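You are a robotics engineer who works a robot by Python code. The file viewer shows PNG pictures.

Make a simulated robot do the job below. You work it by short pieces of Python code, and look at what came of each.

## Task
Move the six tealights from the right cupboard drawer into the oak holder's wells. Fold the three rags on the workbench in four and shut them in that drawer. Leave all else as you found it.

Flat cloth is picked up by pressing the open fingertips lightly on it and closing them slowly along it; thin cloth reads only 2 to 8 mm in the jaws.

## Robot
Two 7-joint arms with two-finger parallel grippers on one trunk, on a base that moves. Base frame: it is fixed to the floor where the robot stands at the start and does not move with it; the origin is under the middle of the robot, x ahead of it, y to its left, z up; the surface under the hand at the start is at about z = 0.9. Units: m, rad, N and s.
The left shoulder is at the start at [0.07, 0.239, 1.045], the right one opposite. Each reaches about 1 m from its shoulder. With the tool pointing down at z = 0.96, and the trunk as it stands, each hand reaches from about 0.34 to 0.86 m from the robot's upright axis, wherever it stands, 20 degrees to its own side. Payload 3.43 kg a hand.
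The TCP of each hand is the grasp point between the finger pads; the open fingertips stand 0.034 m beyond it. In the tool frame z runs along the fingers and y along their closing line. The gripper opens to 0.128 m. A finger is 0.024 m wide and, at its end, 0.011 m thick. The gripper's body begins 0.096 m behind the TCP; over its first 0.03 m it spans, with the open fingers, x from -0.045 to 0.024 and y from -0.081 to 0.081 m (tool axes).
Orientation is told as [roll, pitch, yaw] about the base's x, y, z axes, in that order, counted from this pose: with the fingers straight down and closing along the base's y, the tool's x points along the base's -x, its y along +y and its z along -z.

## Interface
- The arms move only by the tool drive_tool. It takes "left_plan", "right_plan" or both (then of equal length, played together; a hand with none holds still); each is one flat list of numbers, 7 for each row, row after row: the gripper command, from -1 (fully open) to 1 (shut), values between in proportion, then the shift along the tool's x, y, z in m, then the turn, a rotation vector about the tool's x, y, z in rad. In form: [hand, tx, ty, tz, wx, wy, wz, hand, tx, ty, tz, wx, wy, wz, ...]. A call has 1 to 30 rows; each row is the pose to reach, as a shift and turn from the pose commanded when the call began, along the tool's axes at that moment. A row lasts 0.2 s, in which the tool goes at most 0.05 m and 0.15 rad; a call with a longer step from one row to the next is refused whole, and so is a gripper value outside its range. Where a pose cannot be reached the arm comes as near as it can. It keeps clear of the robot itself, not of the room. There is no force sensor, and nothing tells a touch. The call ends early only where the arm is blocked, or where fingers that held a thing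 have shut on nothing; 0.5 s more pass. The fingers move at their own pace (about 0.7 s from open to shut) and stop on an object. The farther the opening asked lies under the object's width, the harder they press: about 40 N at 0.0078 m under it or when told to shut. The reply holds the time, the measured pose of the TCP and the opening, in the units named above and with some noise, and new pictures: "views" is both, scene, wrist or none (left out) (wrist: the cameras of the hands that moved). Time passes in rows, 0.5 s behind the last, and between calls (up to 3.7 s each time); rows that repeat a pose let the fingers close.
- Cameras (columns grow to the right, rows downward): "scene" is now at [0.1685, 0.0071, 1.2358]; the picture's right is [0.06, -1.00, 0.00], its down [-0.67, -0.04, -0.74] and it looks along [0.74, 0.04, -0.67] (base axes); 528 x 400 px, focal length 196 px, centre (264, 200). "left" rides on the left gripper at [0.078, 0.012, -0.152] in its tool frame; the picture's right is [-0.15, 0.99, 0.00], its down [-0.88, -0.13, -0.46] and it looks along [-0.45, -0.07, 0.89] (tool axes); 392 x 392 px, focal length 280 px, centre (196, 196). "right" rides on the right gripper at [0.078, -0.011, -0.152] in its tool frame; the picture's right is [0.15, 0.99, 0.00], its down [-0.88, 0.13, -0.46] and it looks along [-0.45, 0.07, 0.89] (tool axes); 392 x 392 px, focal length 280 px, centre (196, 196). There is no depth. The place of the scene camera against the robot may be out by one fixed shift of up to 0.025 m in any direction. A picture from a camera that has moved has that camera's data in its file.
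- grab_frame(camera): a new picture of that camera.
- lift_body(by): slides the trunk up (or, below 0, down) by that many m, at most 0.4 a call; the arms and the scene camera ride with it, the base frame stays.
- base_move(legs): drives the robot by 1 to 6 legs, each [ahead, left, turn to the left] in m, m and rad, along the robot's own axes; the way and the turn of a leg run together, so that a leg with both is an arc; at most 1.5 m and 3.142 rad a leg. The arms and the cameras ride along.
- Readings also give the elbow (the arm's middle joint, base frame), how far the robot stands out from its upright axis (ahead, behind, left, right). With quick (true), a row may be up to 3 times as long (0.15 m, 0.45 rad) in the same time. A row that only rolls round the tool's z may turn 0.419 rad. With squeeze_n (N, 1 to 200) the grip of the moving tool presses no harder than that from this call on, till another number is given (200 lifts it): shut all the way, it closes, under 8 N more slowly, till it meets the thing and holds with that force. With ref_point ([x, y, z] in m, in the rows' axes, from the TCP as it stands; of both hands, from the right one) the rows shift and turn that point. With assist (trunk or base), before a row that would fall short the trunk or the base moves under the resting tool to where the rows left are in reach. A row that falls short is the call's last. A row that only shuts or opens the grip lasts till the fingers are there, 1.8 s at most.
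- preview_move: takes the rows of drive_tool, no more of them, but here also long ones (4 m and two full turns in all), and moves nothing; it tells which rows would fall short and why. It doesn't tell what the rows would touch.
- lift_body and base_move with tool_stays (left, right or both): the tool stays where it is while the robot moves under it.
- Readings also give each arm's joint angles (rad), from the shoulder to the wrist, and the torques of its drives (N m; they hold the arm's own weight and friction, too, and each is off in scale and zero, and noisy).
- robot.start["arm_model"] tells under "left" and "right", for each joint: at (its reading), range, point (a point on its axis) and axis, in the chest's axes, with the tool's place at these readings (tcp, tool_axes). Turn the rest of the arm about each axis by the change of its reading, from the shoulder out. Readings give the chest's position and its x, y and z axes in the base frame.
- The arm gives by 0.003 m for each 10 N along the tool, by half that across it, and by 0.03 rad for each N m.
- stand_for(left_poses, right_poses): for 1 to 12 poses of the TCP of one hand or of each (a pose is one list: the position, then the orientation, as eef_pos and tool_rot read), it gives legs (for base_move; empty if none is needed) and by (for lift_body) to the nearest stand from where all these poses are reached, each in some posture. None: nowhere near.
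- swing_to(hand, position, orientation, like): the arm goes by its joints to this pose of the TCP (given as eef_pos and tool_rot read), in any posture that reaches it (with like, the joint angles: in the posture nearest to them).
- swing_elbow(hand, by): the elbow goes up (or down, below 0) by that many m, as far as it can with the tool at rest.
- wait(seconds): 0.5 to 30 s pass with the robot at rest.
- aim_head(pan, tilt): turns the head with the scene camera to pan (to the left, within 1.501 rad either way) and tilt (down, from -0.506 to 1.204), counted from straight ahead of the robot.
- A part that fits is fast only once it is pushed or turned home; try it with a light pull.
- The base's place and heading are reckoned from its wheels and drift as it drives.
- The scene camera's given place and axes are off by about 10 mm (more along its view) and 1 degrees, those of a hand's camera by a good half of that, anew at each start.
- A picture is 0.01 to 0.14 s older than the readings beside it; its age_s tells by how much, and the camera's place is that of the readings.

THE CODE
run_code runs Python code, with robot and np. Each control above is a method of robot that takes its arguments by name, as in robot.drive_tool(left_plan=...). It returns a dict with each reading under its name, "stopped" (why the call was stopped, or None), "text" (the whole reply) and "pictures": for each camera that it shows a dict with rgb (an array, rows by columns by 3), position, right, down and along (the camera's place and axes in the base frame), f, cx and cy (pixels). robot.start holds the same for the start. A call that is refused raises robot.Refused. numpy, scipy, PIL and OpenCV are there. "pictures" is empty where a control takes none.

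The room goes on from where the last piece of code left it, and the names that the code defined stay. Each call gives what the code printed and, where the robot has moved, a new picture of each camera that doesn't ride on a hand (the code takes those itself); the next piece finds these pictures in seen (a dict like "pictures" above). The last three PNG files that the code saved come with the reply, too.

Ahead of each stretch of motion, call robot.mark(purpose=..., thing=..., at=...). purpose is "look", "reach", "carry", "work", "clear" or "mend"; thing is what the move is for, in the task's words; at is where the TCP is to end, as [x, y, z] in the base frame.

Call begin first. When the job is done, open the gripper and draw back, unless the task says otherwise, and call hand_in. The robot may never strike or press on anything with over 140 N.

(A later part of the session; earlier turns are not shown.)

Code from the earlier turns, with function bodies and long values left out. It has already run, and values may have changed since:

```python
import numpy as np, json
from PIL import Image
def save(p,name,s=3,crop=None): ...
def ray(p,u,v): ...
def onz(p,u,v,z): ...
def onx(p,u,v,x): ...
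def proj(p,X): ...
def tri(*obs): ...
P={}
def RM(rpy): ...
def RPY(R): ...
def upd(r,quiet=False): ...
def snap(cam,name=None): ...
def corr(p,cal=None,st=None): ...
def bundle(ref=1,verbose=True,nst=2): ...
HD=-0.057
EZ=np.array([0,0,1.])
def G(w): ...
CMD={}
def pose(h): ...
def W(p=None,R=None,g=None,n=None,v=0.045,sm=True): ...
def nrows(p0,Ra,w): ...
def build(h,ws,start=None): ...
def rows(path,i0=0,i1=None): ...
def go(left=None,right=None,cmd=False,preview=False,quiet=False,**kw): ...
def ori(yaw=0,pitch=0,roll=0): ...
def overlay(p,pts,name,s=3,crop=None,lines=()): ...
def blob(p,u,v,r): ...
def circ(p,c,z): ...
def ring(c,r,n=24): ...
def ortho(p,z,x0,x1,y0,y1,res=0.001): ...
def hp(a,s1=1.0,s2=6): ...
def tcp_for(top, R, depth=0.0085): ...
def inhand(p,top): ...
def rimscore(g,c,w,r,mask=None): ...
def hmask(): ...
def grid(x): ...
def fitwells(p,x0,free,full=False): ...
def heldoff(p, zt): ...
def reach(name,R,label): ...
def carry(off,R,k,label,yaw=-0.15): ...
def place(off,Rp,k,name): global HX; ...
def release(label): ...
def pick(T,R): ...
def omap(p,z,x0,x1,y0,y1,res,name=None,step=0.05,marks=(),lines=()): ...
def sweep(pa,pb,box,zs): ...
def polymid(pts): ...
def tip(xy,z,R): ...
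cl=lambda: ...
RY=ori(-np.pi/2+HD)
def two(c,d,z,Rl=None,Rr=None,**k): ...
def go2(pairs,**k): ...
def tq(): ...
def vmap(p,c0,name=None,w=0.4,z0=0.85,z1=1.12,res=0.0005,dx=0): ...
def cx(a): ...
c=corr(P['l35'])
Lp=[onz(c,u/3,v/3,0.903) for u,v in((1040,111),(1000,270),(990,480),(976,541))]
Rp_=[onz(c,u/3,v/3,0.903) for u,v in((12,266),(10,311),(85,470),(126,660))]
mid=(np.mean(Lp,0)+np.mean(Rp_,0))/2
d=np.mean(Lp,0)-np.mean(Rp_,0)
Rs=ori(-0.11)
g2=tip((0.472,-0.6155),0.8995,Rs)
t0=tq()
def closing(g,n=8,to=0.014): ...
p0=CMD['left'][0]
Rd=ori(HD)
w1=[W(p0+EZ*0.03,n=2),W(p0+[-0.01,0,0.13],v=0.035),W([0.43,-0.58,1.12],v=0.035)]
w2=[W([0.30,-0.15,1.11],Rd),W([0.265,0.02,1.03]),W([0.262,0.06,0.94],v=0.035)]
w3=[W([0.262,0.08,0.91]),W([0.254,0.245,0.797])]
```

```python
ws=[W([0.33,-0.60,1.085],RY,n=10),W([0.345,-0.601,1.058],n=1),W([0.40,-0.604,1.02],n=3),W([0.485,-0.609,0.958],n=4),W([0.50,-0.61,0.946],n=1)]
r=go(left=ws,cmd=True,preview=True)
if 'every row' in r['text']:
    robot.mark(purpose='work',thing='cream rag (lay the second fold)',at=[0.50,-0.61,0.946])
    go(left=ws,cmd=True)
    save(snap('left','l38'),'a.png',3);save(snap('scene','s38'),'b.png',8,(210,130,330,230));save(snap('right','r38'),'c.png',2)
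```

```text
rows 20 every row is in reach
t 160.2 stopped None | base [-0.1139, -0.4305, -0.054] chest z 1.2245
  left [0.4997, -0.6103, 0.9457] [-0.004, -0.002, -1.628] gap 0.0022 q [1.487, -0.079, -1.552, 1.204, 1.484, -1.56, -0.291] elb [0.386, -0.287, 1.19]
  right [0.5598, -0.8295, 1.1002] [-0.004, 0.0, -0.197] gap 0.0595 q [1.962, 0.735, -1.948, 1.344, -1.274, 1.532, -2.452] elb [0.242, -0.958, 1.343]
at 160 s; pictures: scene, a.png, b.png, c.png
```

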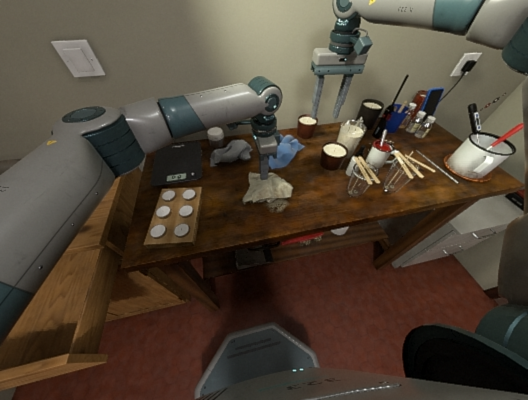

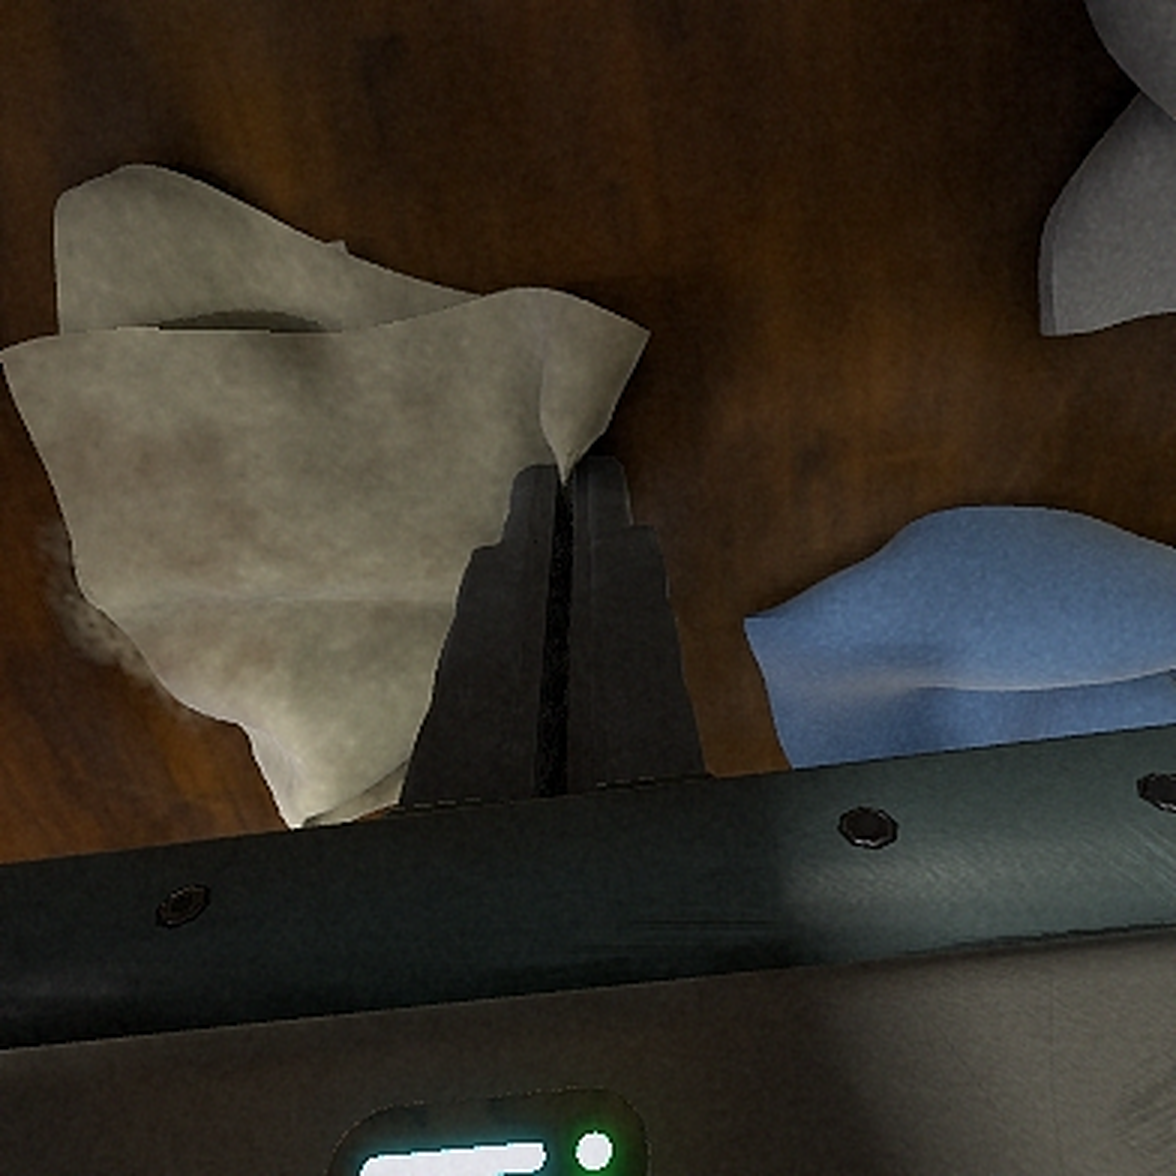

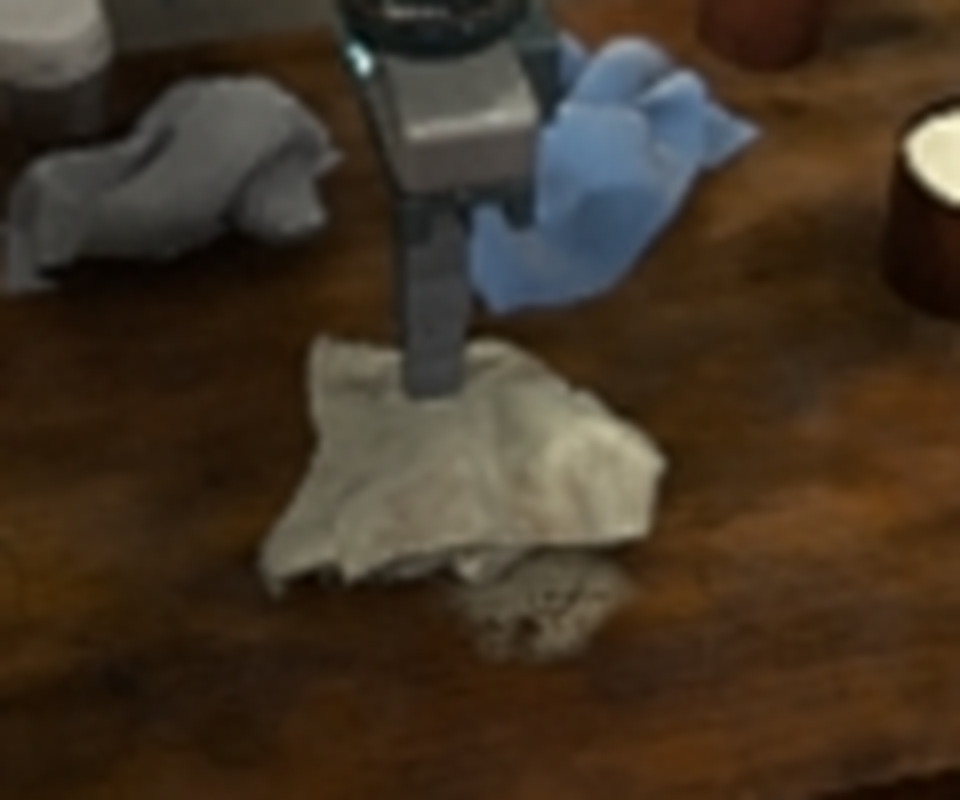

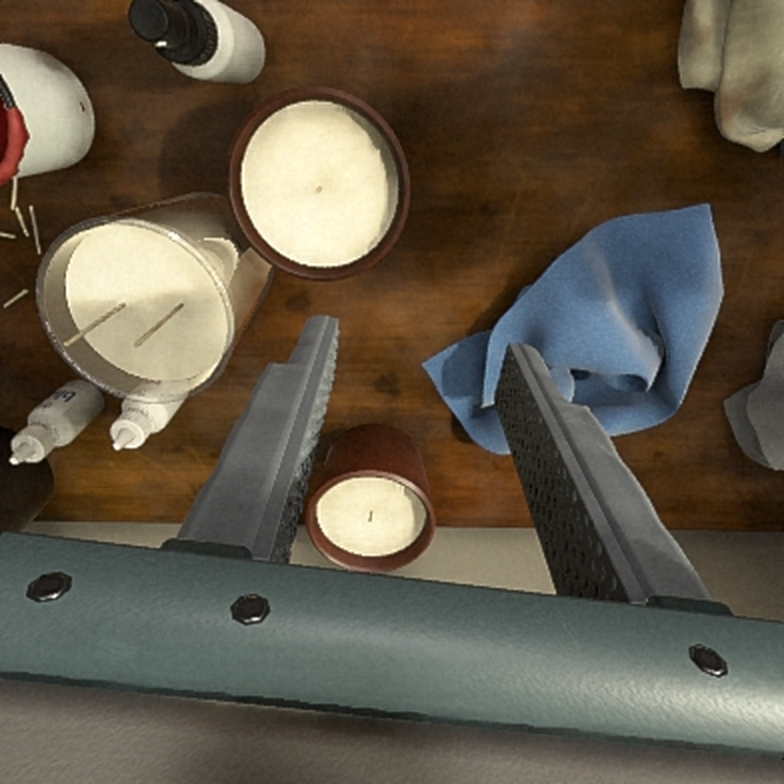

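```python
def bright(p,name,s,crop,k=1.8):
    im=np.asarray(p['rgb']).astype(np.float32)[crop[1]:crop[3],crop[0]:crop[2]]
    im=Image.fromarray(np.clip(im*k,0,255).astype(np.uint8));im=im.resize((int(im.width*s),int(im.height*s)),Image.LANCZOS)
    if name: im.save(name)
    return np.array(im)
bright(P['l37'],'a.png',8,(125,50,275,210),2.0);bright(P['s37'],'b.png',16,(228,138,290,210),1.7);bright(P['l36'],'c.png',10,(140,40,230,170),1.6);
```

```text
at 160 s; pictures: a.png, b.png, c.png
```

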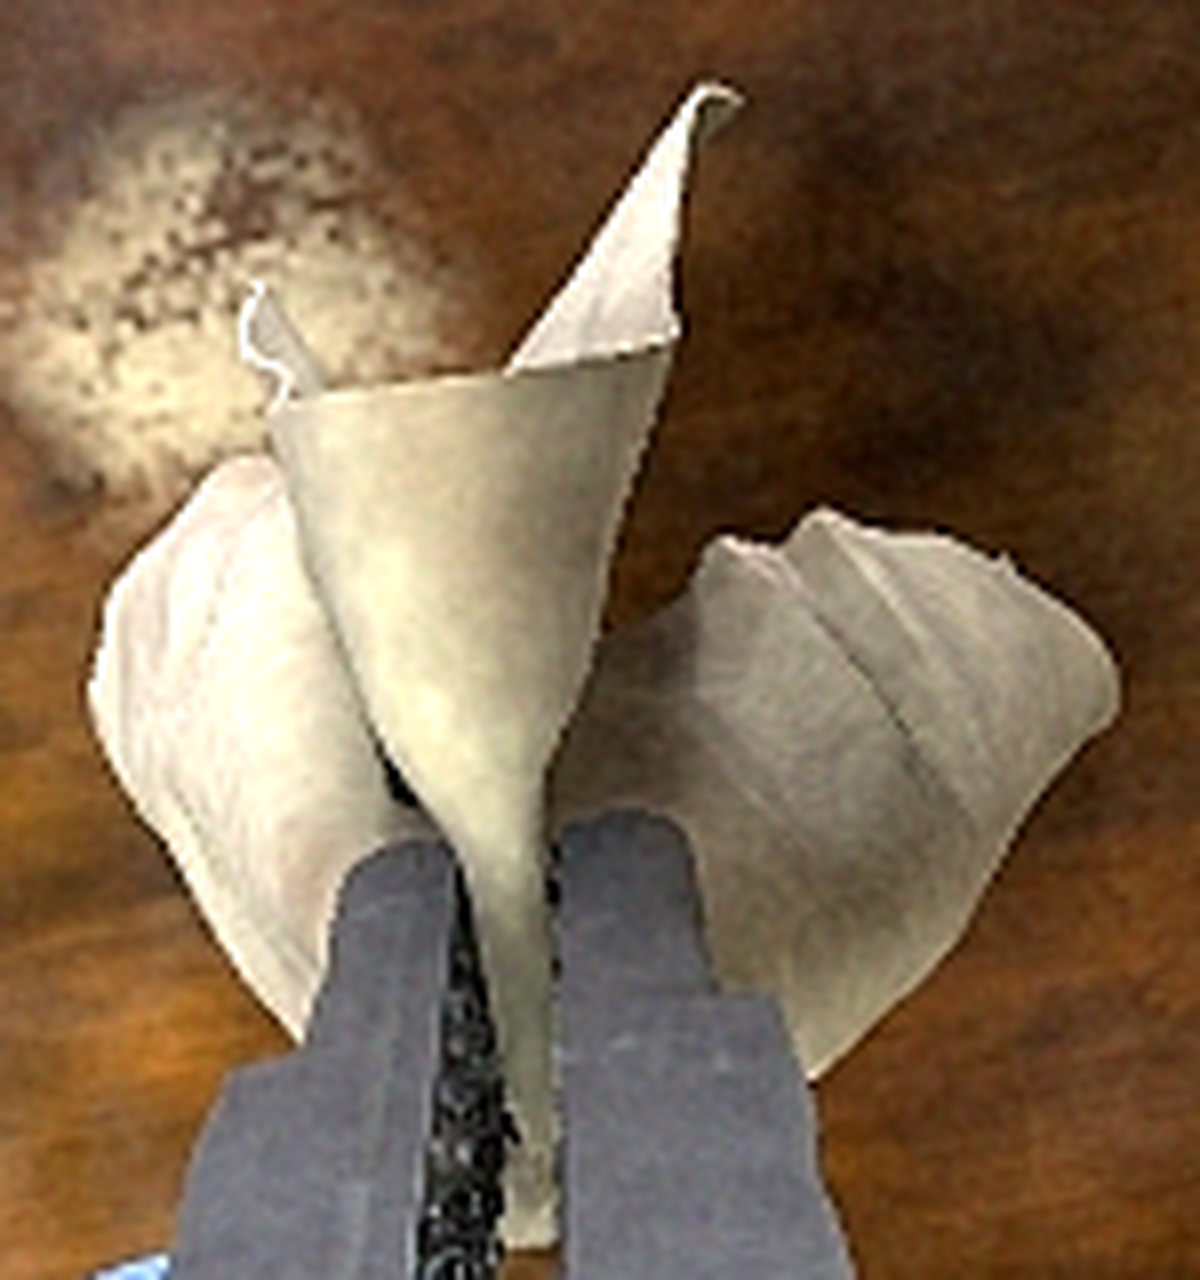

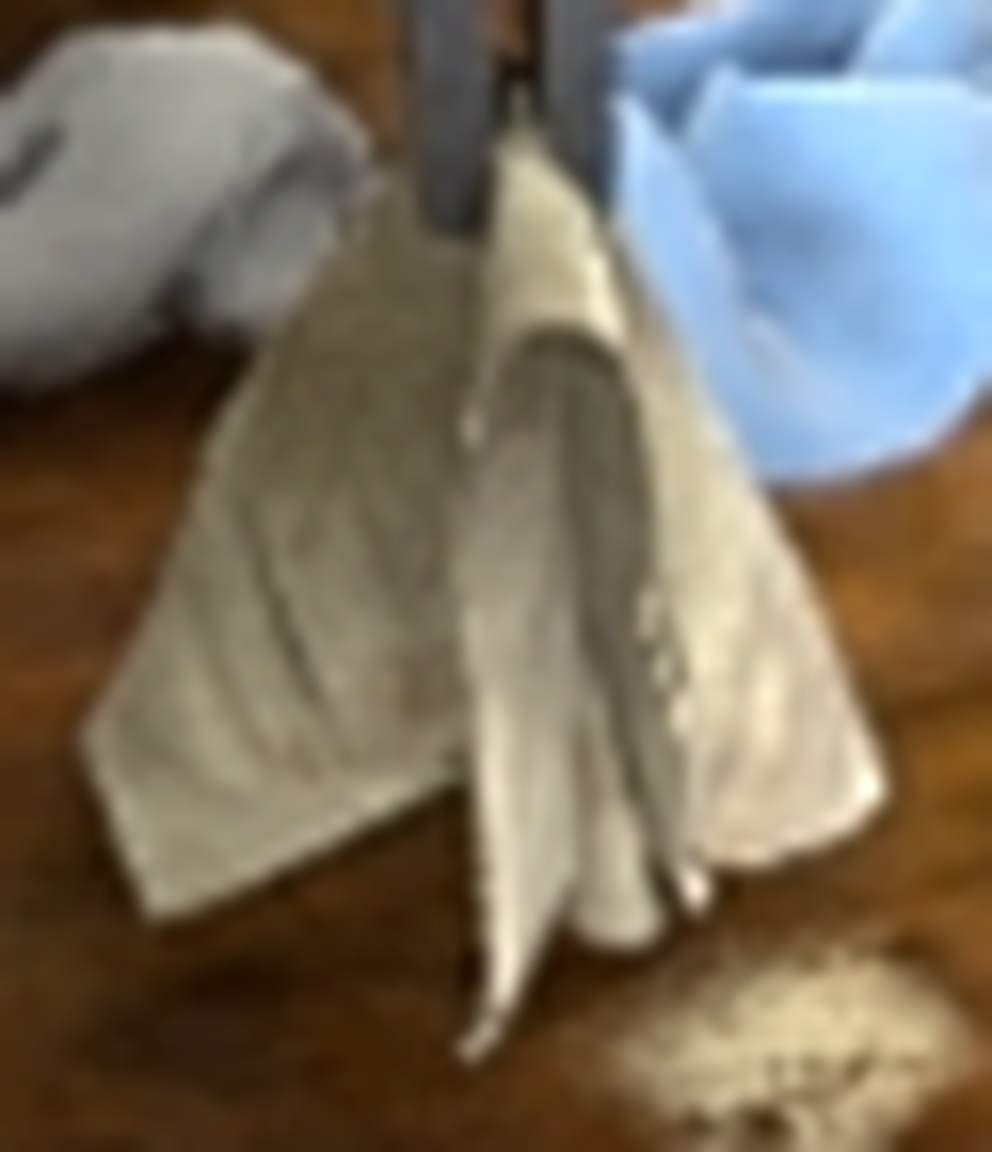

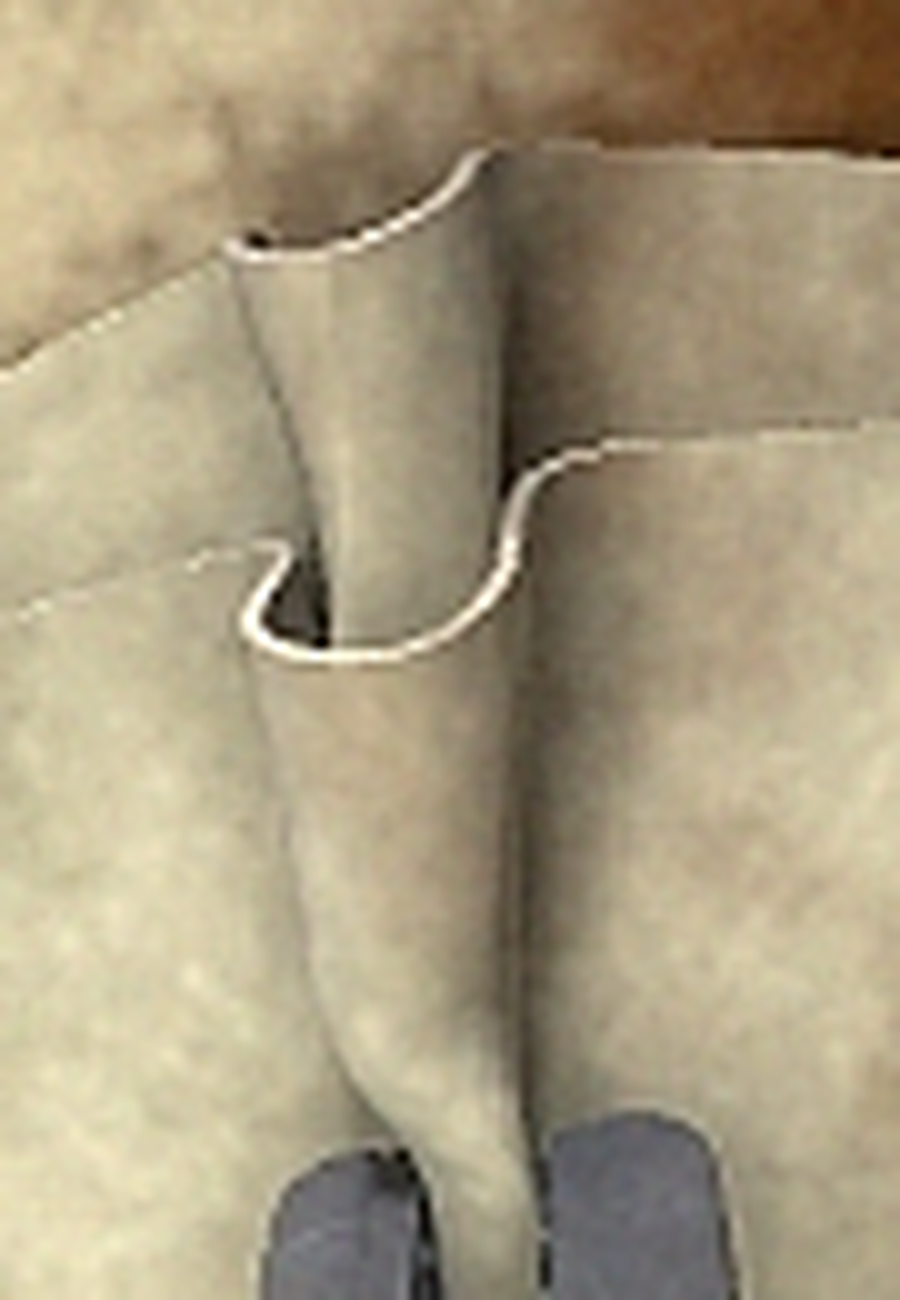

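```python
C1=onz(corr(P['l38']),0.3,357/3,0.906);print(C1)
robot.mark(purpose='mend',thing='cream rag (take a corner)',at=[0.39,-0.60,0.99])
p0=CMD['left'][0]
go(left=[W(g=G(0.03),n=1),W(p0+EZ*0.04,n=2),W([0.43,-0.60,1.02],ori(-0.75),G(0.036),n=6)],cmd=True)
p=snap('left','l39');save(p,'a.png',3)
Image.fromarray(np.hstack([omap(p,0.904,0.3,0.58,-0.75,-0.47,0.0004),omap(snap('scene','s39'),0.904,0.3,0.58,-0.75,-0.47,0.0004)])).save('b.png')
```

```text
[ 0.3788 -0.5497  0.906 ]
t 167.5 stopped None | base [-0.1139, -0.4306, -0.054] chest z 1.2194
  left [0.4291, -0.6001, 1.0201] [0.0, -0.005, -0.756] gap 0.0362 q [1.583, -0.017, -1.478, 1.504, 1.567, -1.658, 0.82] elb [0.392, -0.261, 1.228]
  right [0.5599, -0.8298, 1.1001] [-0.004, 0.0, -0.197] gap 0.0595 q [1.967, 0.733, -1.946, 1.337, -1.271, 1.541, -2.456] elb [0.242, -0.957, 1.34]
at 168 s; pictures: scene, a.png, b.png
```

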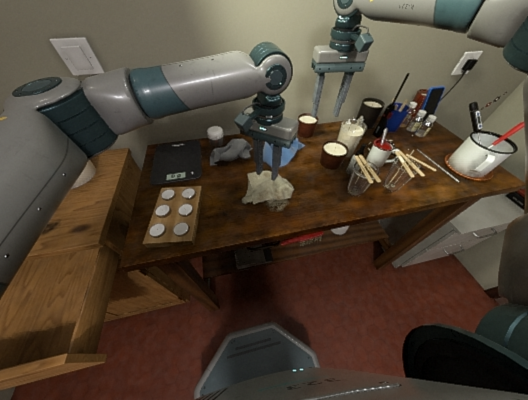

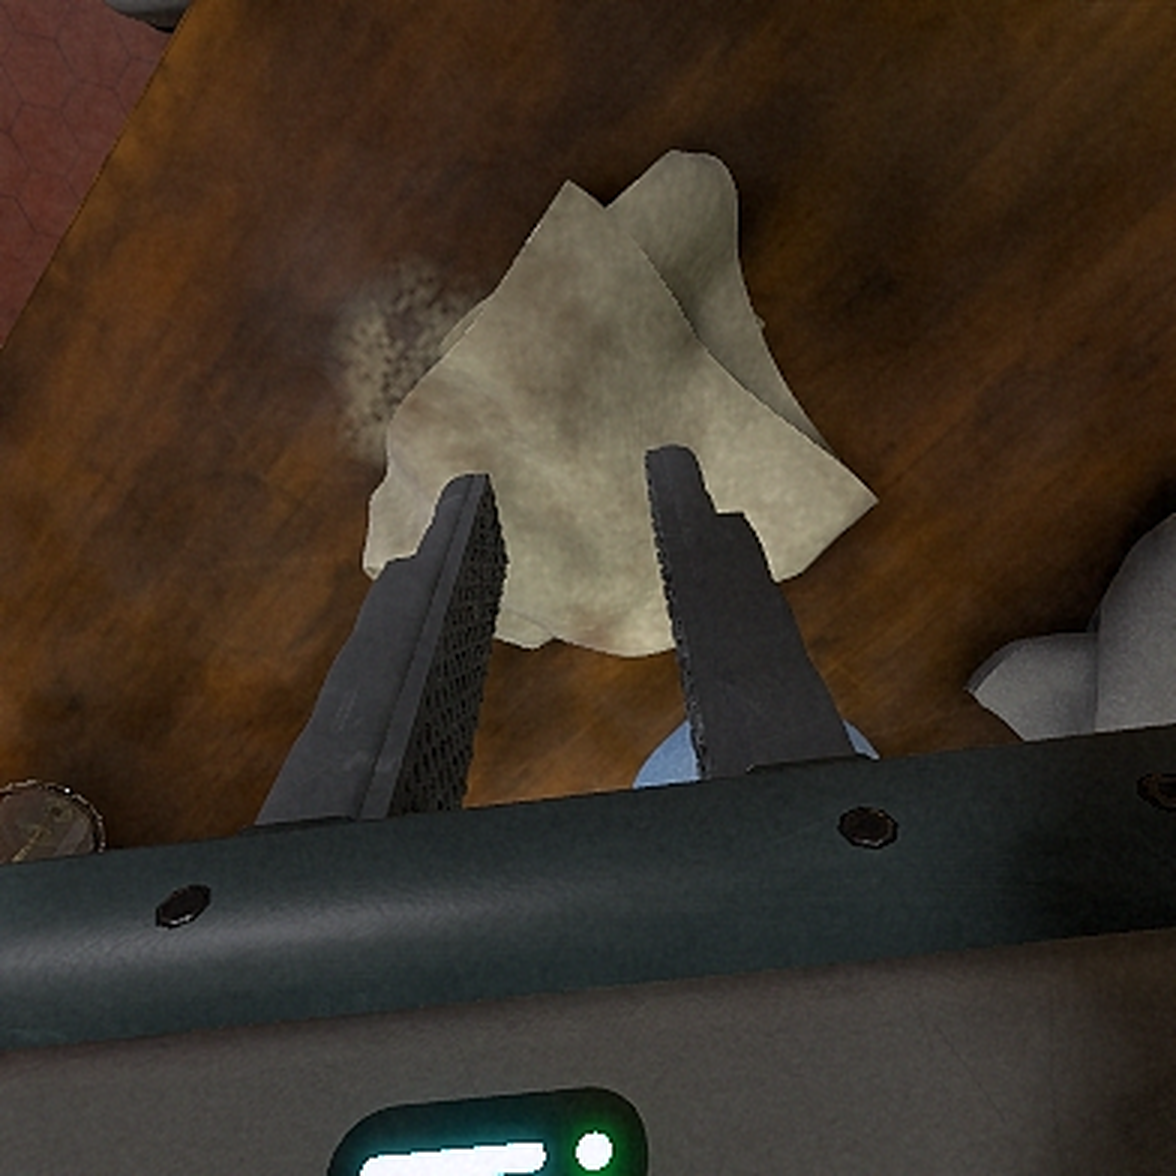

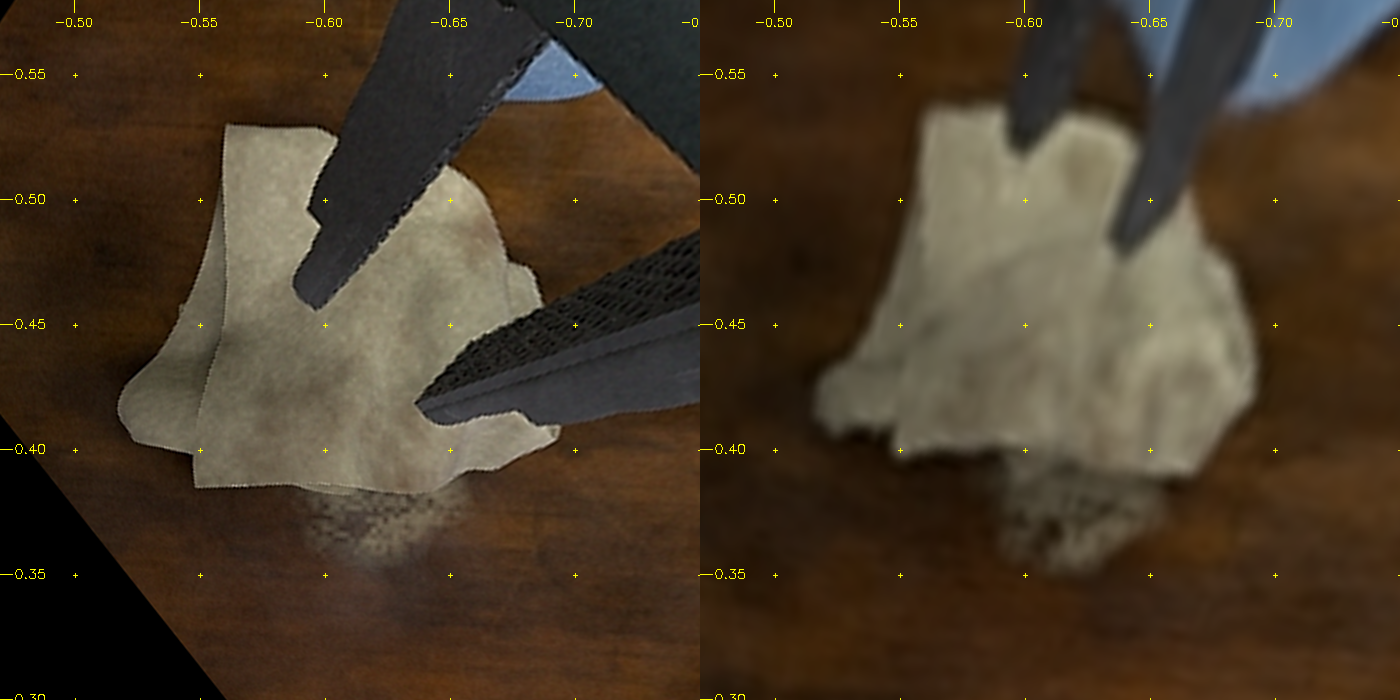

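```python
X,e=tri((corr(P['l39']),568/3,180/3),(corr(P['l38']),0.3,357/3));print(X,e)
uv=proj(corr(P['s39']),[0.397,-0.548,0.904]);X,e=tri((corr(P['l39']),568/3,180/3),(corr(P['l38']),0.3,357/3),(corr(P['s39']),*uv));print(X,e)
def closing(g,w0=0.036,lift=0.0,n=4):
    # fingers slide 1.5 mm along the ridge meanwhile, so the rows keep their pace
    return [W(g,g=G(0.014),n=n)]+([W(g+EZ*lift,n=1)] if lift else [])+[W(g=1,n=1)]
Rs=ori(-0.05);g=tip((X[0]+0.009,X[1]-0.030),0.8985,Rs);print(g)
go(left=[W(g+EZ*0.04,Rs,G(0.036),n=5),W(g+EZ*0.01,n=2),W(g,n=2)],quiet=True)
print(pose('left')[0]-g)
save(snap('left','l40'),'a.png',2)
```

```text
[ 0.385  -0.5484  0.9146] [0.0007, 0.0007]
[ 0.3861 -0.5475  0.9173] [0.0013, 0.0015, 0.0017]
[ 0.3951 -0.5775  0.9325]
[-0.0007 -0.0003  0.0067]
at 170 s; pictures: scene, a.png
```

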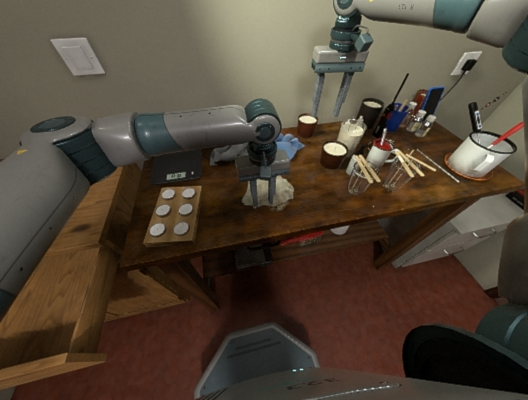

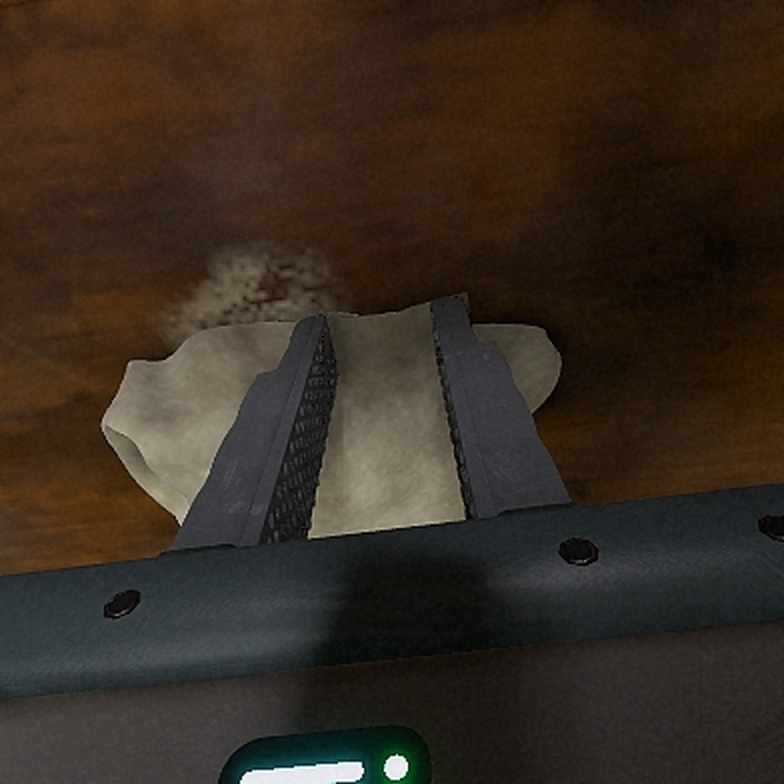

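```python
go(left=[W(g+EZ*0.005,g=G(0.014),n=4),W(g=1,n=1)],cmd=True)
save(snap('left','l41'),'a.png',2)
p0=CMD['left'][0]
go(left=[W(p0+[0,0,0.05],n=3)],cmd=True)
save(snap('left','l42'),'b.png',2);save(snap('scene','s42'),'c.png',8,(210,130,330,230))
```

```text
t 171.4 stopped None | base [-0.1138, -0.4306, -0.054] chest z 1.2189
  left [0.3951, -0.578, 0.9399] [-0.009, 0.002, -0.051] gap 0.0019 q [1.461, 0.044, -1.55, 1.662, 1.459, -1.587, 1.623] elb [0.393, -0.235, 1.173]
  right [0.5596, -0.8297, 1.1004] [-0.004, -0.002, -0.197] gap 0.0595 q [1.969, 0.731, -1.946, 1.335, -1.269, 1.543, -2.456] elb [0.242, -0.957, 1.339]
t 172.5 stopped None | base [-0.1139, -0.4305, -0.054] chest z 1.2188
  left [0.3954, -0.577, 0.9872] [-0.005, 0.005, -0.051] gap 0.0019 q [1.52, 0.042, -1.492, 1.667, 1.529, -1.646, 1.628] elb [0.395, -0.237, 1.2]
  right [0.56, -0.8297, 1.1003] [-0.004, 0.0, -0.197] gap 0.0595 q [1.969, 0.733, -1.946, 1.337, -1.269, 1.543, -2.456] elb [0.242, -0.957, 1.339]
at 173 s; pictures: scene, a.png, b.png, c.png
```

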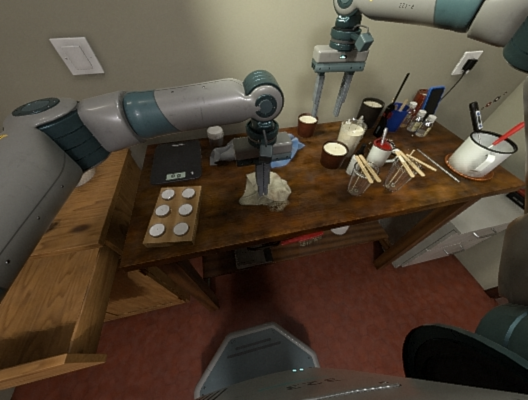

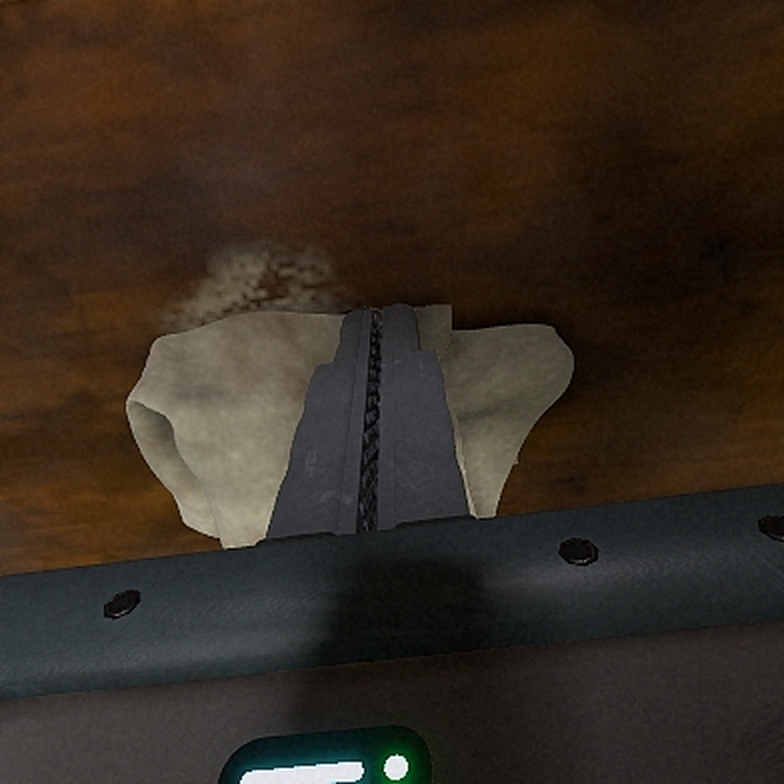

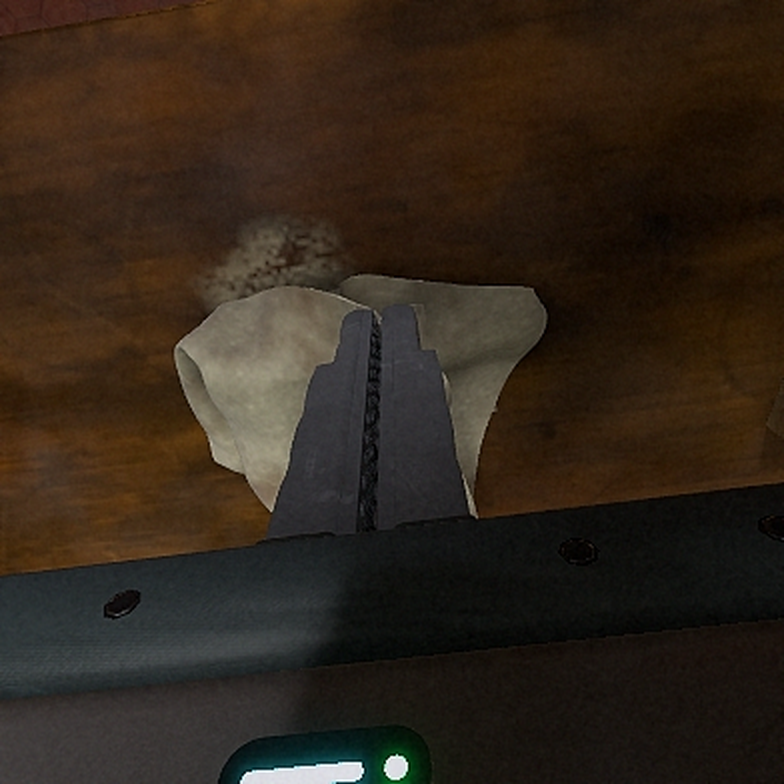

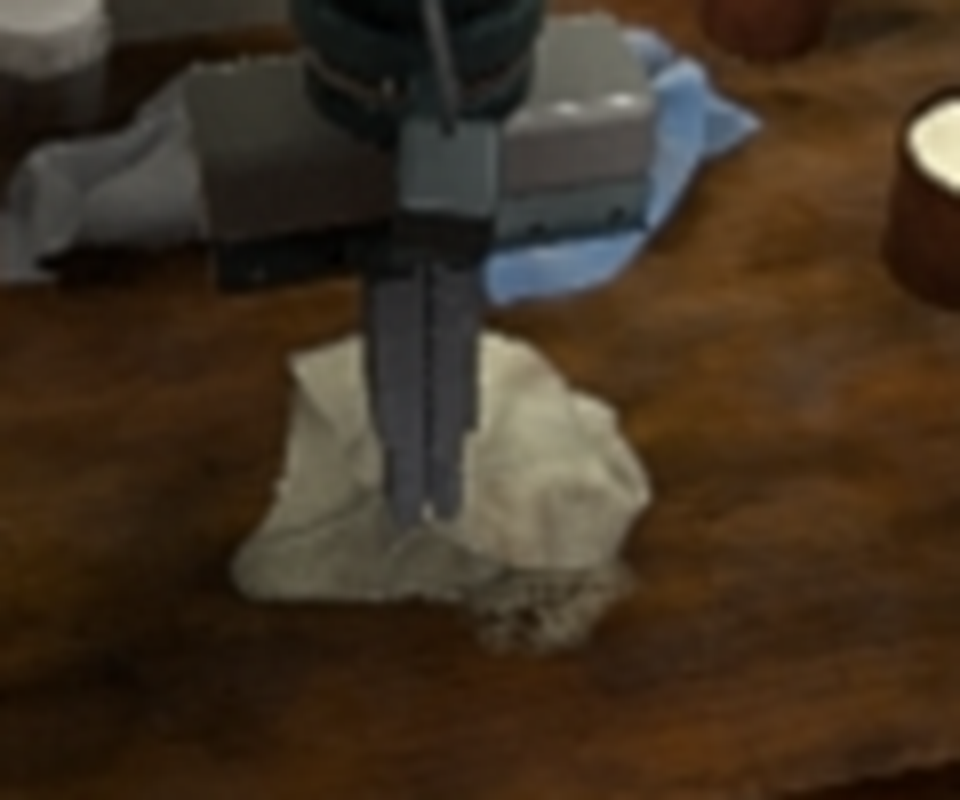

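```python
def lookR(z,xhint):   # tool z along z, tool x as near xhint as can be
    z=np.array(z,float);z/=np.linalg.norm(z);x=np.array(xhint,float);x-=z*(x@z);x/=np.linalg.norm(x);return np.array([x,np.cross(z,x),z]).T
wl=[W([0.41,-0.59,1.15]),W([0.41,-0.59,1.30],ori(-0.05,0,-0.35),n=6)]
RA_=lookR([0.15,0.8,-0.55],[-1,0,0])
wr=[W([0.45,-0.80,1.10],ori(0,0,0.5),n=5),W([0.39,-0.76,1.07],RA_,G(0.05),n=5)]
r=go(left=wl,right=wr,preview=True)
if 'every row' in r['text']:
    robot.mark(purpose='mend',thing='cream rag (shake out by a corner)',at=[0.41,-0.59,1.30])
    go(left=wl,right=wr)
    save(snap('right','r43'),'a.png',3);save(snap('left','l43'),'b.png',2);save(snap('scene','s43'),'c.png',6,(190,30,380,230))
```

```text
rows 10 every row is in reach
t 176.1 stopped None | base [-0.1139, -0.4305, -0.054] chest z 1.2192
  left [0.4086, -0.5909, 1.3002] [-0.346, 0.002, -0.051] gap 0.0019 q [1.89, 0.093, -1.157, 1.45, 1.888, -1.682, 1.508] elb [0.371, -0.211, 1.367]
  right [0.3898, -0.7596, 1.0692] [0.974, -0.089, -0.129] gap 0.0515 q [1.639, 1.347, -1.693, 1.943, -0.716, 0.949, -2.841] elb [0.043, -1.093, 1.224]
at 178 s; pictures: scene, a.png, b.png, c.png
```

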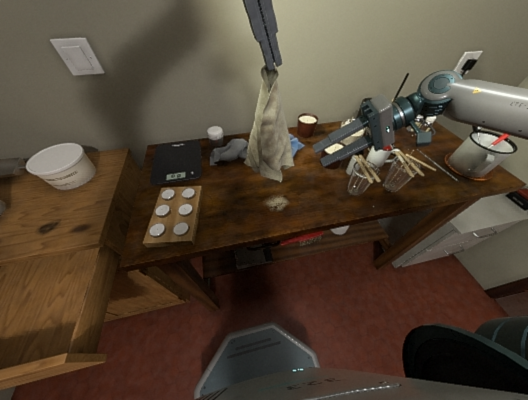

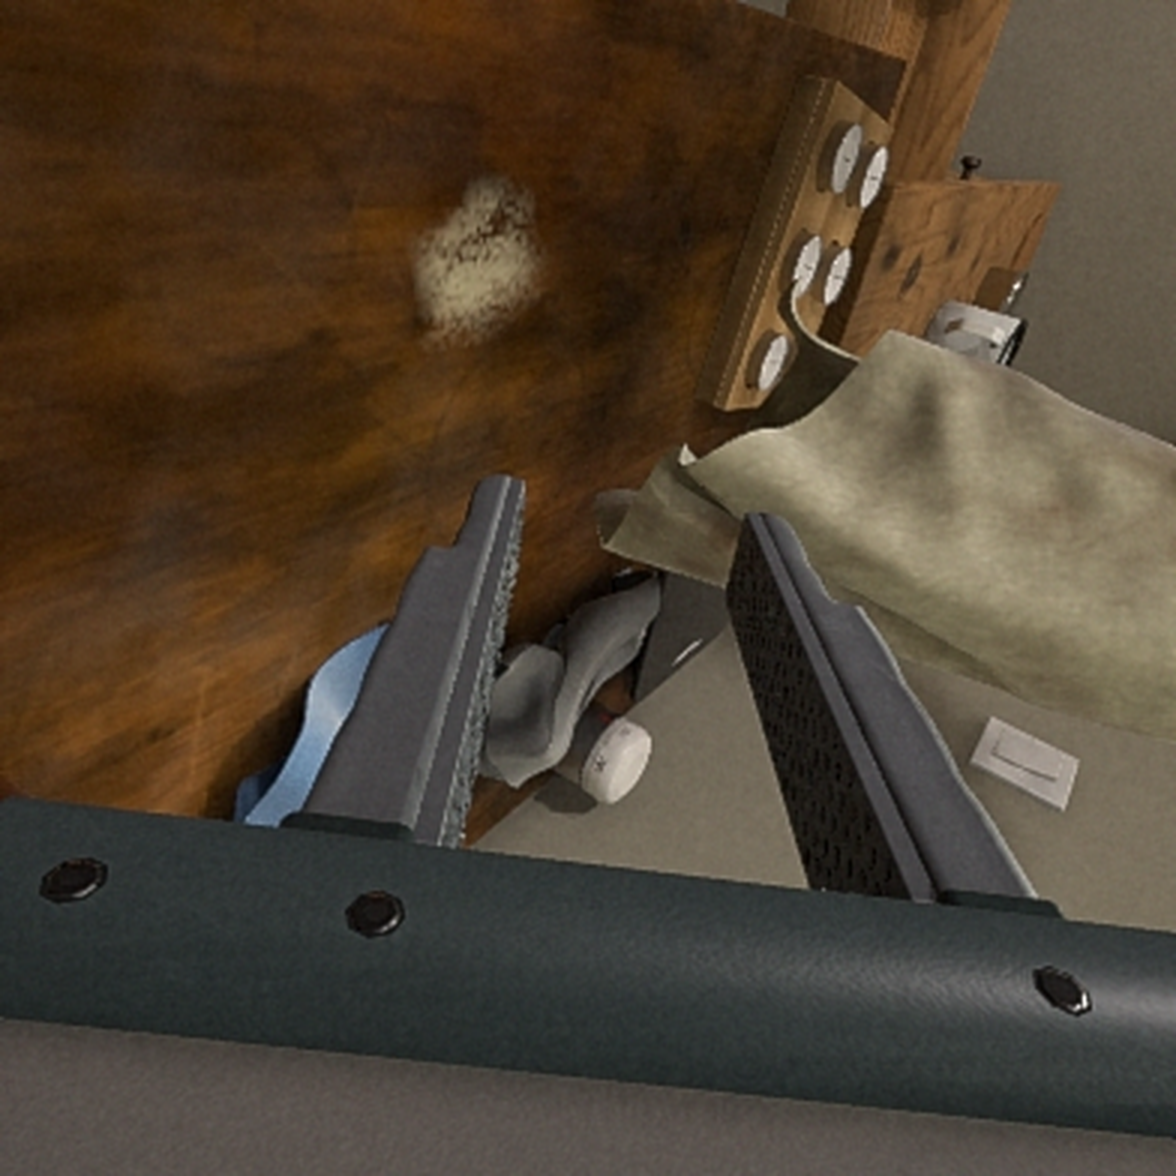

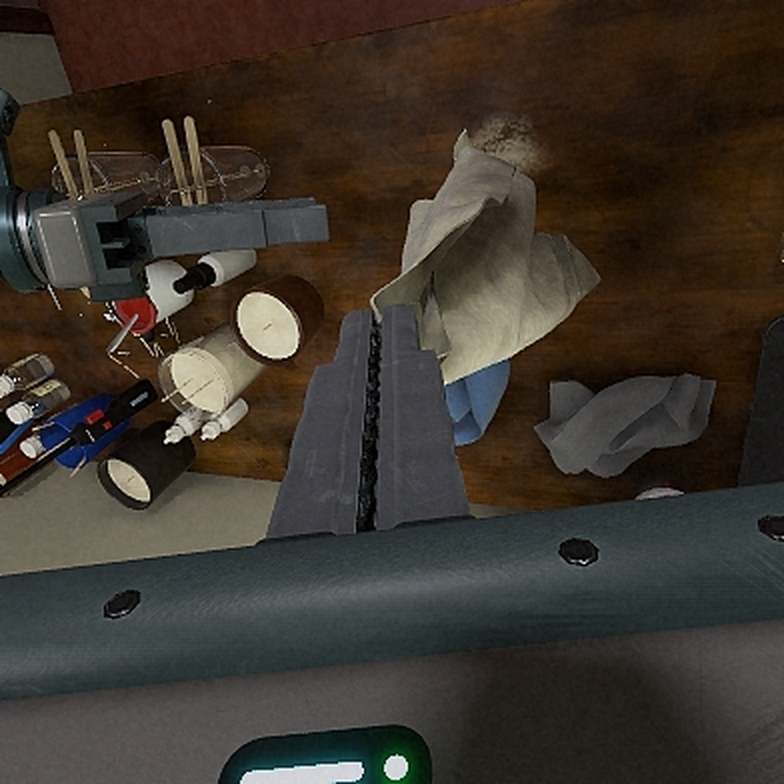

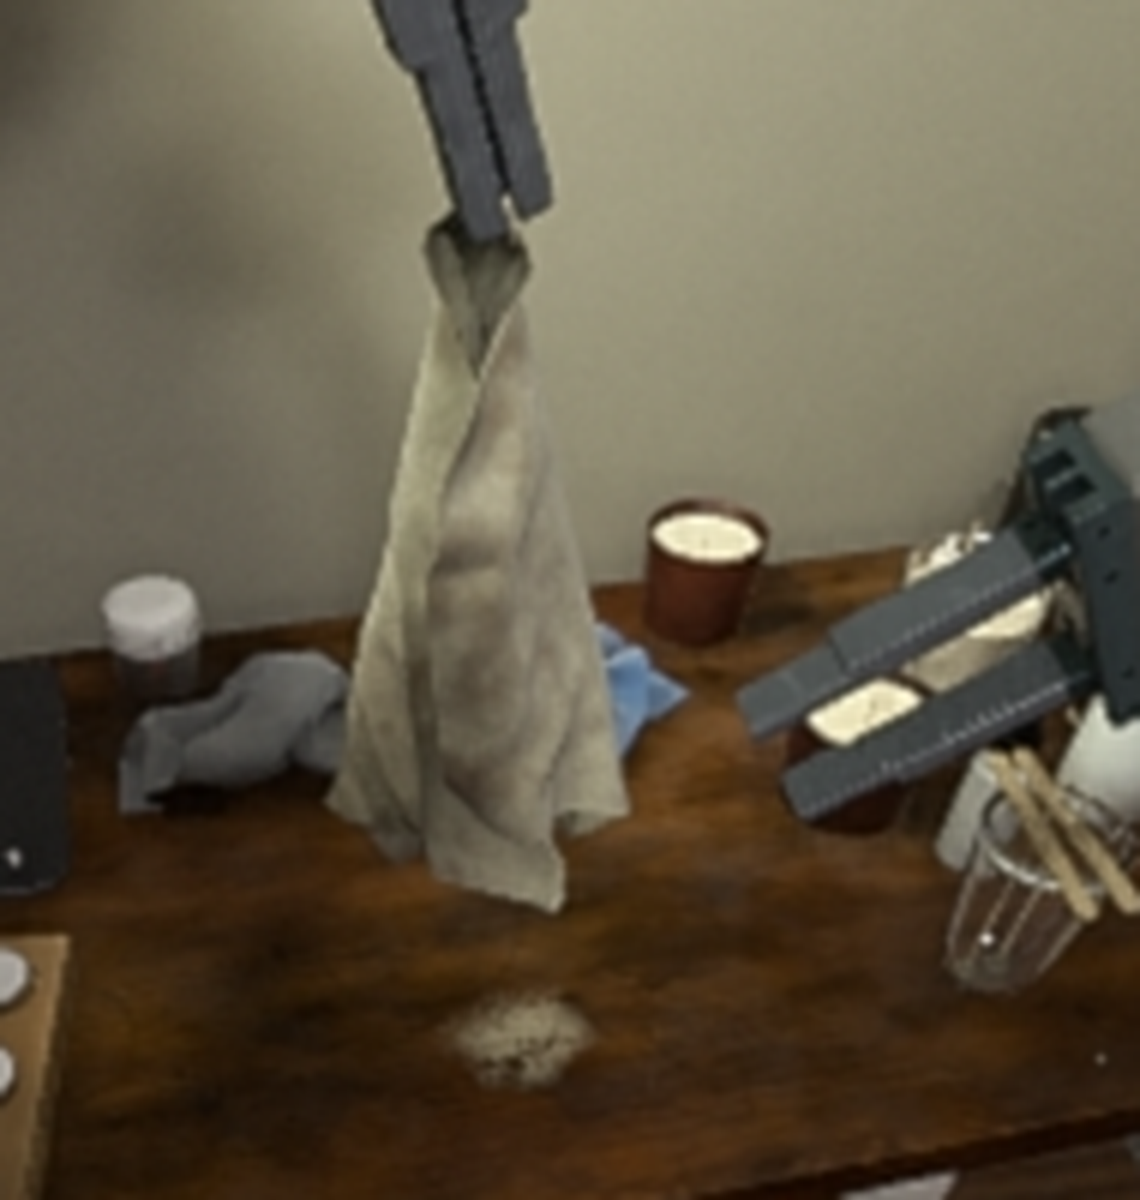

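```python
cs,cl_,cr=corr(P['s43']),corr(P['l43']),corr(P['r43'])
H=lambda u,v:(cs,190+u/6,30+v/6)
def epi(src,dst,zs=np.arange(0.9,1.2,0.02)):
    c,u,v=src;return [onz(c,u,v,z) for z in zs]
for nm,hv,lv in (('front tip',H(555,910),(465,130)),('front left',H(432,872),(533,172)),('right',H(628,812),(412,203)),('left',H(328,803),(599,280)),('left2',H(405,862),(565,236))):
    X,e=tri(hv,(cl_,lv[0]/2,lv[1]/2));print(nm,X,e,'in right cam x3',proj(cr,X)*3,'dist from grip',np.linalg.norm(X-(pose('left')[0]+pose('left')[1][:,2]*0.03)))
bright(P['r43'],'a.png',7,(190,80,392,260),1.6);bright(P['l43'],'b.png',9,(175,55,310,205),1.6);bright(P['s43'],'c.png',12,(238,60,302,190),1.5);
```

```text
front tip [ 0.357  -0.6202  1.0241] [0.0015, 0.0015] in right cam x3 [776.0319 278.0725] dist from grip 0.25384079637193435
front left [ 0.3909 -0.5761  1.0266] [0.0021, 0.0021] in right cam x3 [808.2792 353.7845] dist from grip 0.24722055983203453
right [ 0.398  -0.6665  1.0323] [0.0007, 0.0007] in right cam x3 [697.6182 445.4646] dist from grip 0.24863089115158446
left [ 0.4784 -0.5422  1.0003] [0.0031, 0.0031] in right cam x3 [733.5222 496.5068] dist from grip 0.2867199280642318
left2 [ 0.4457 -0.5694  0.983 ] [0.0059, 0.0059] in right cam x3 [688.6042 437.5399] dist from grip 0.2931728319052169
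at 178 s; pictures: a.png, b.png, c.png
```

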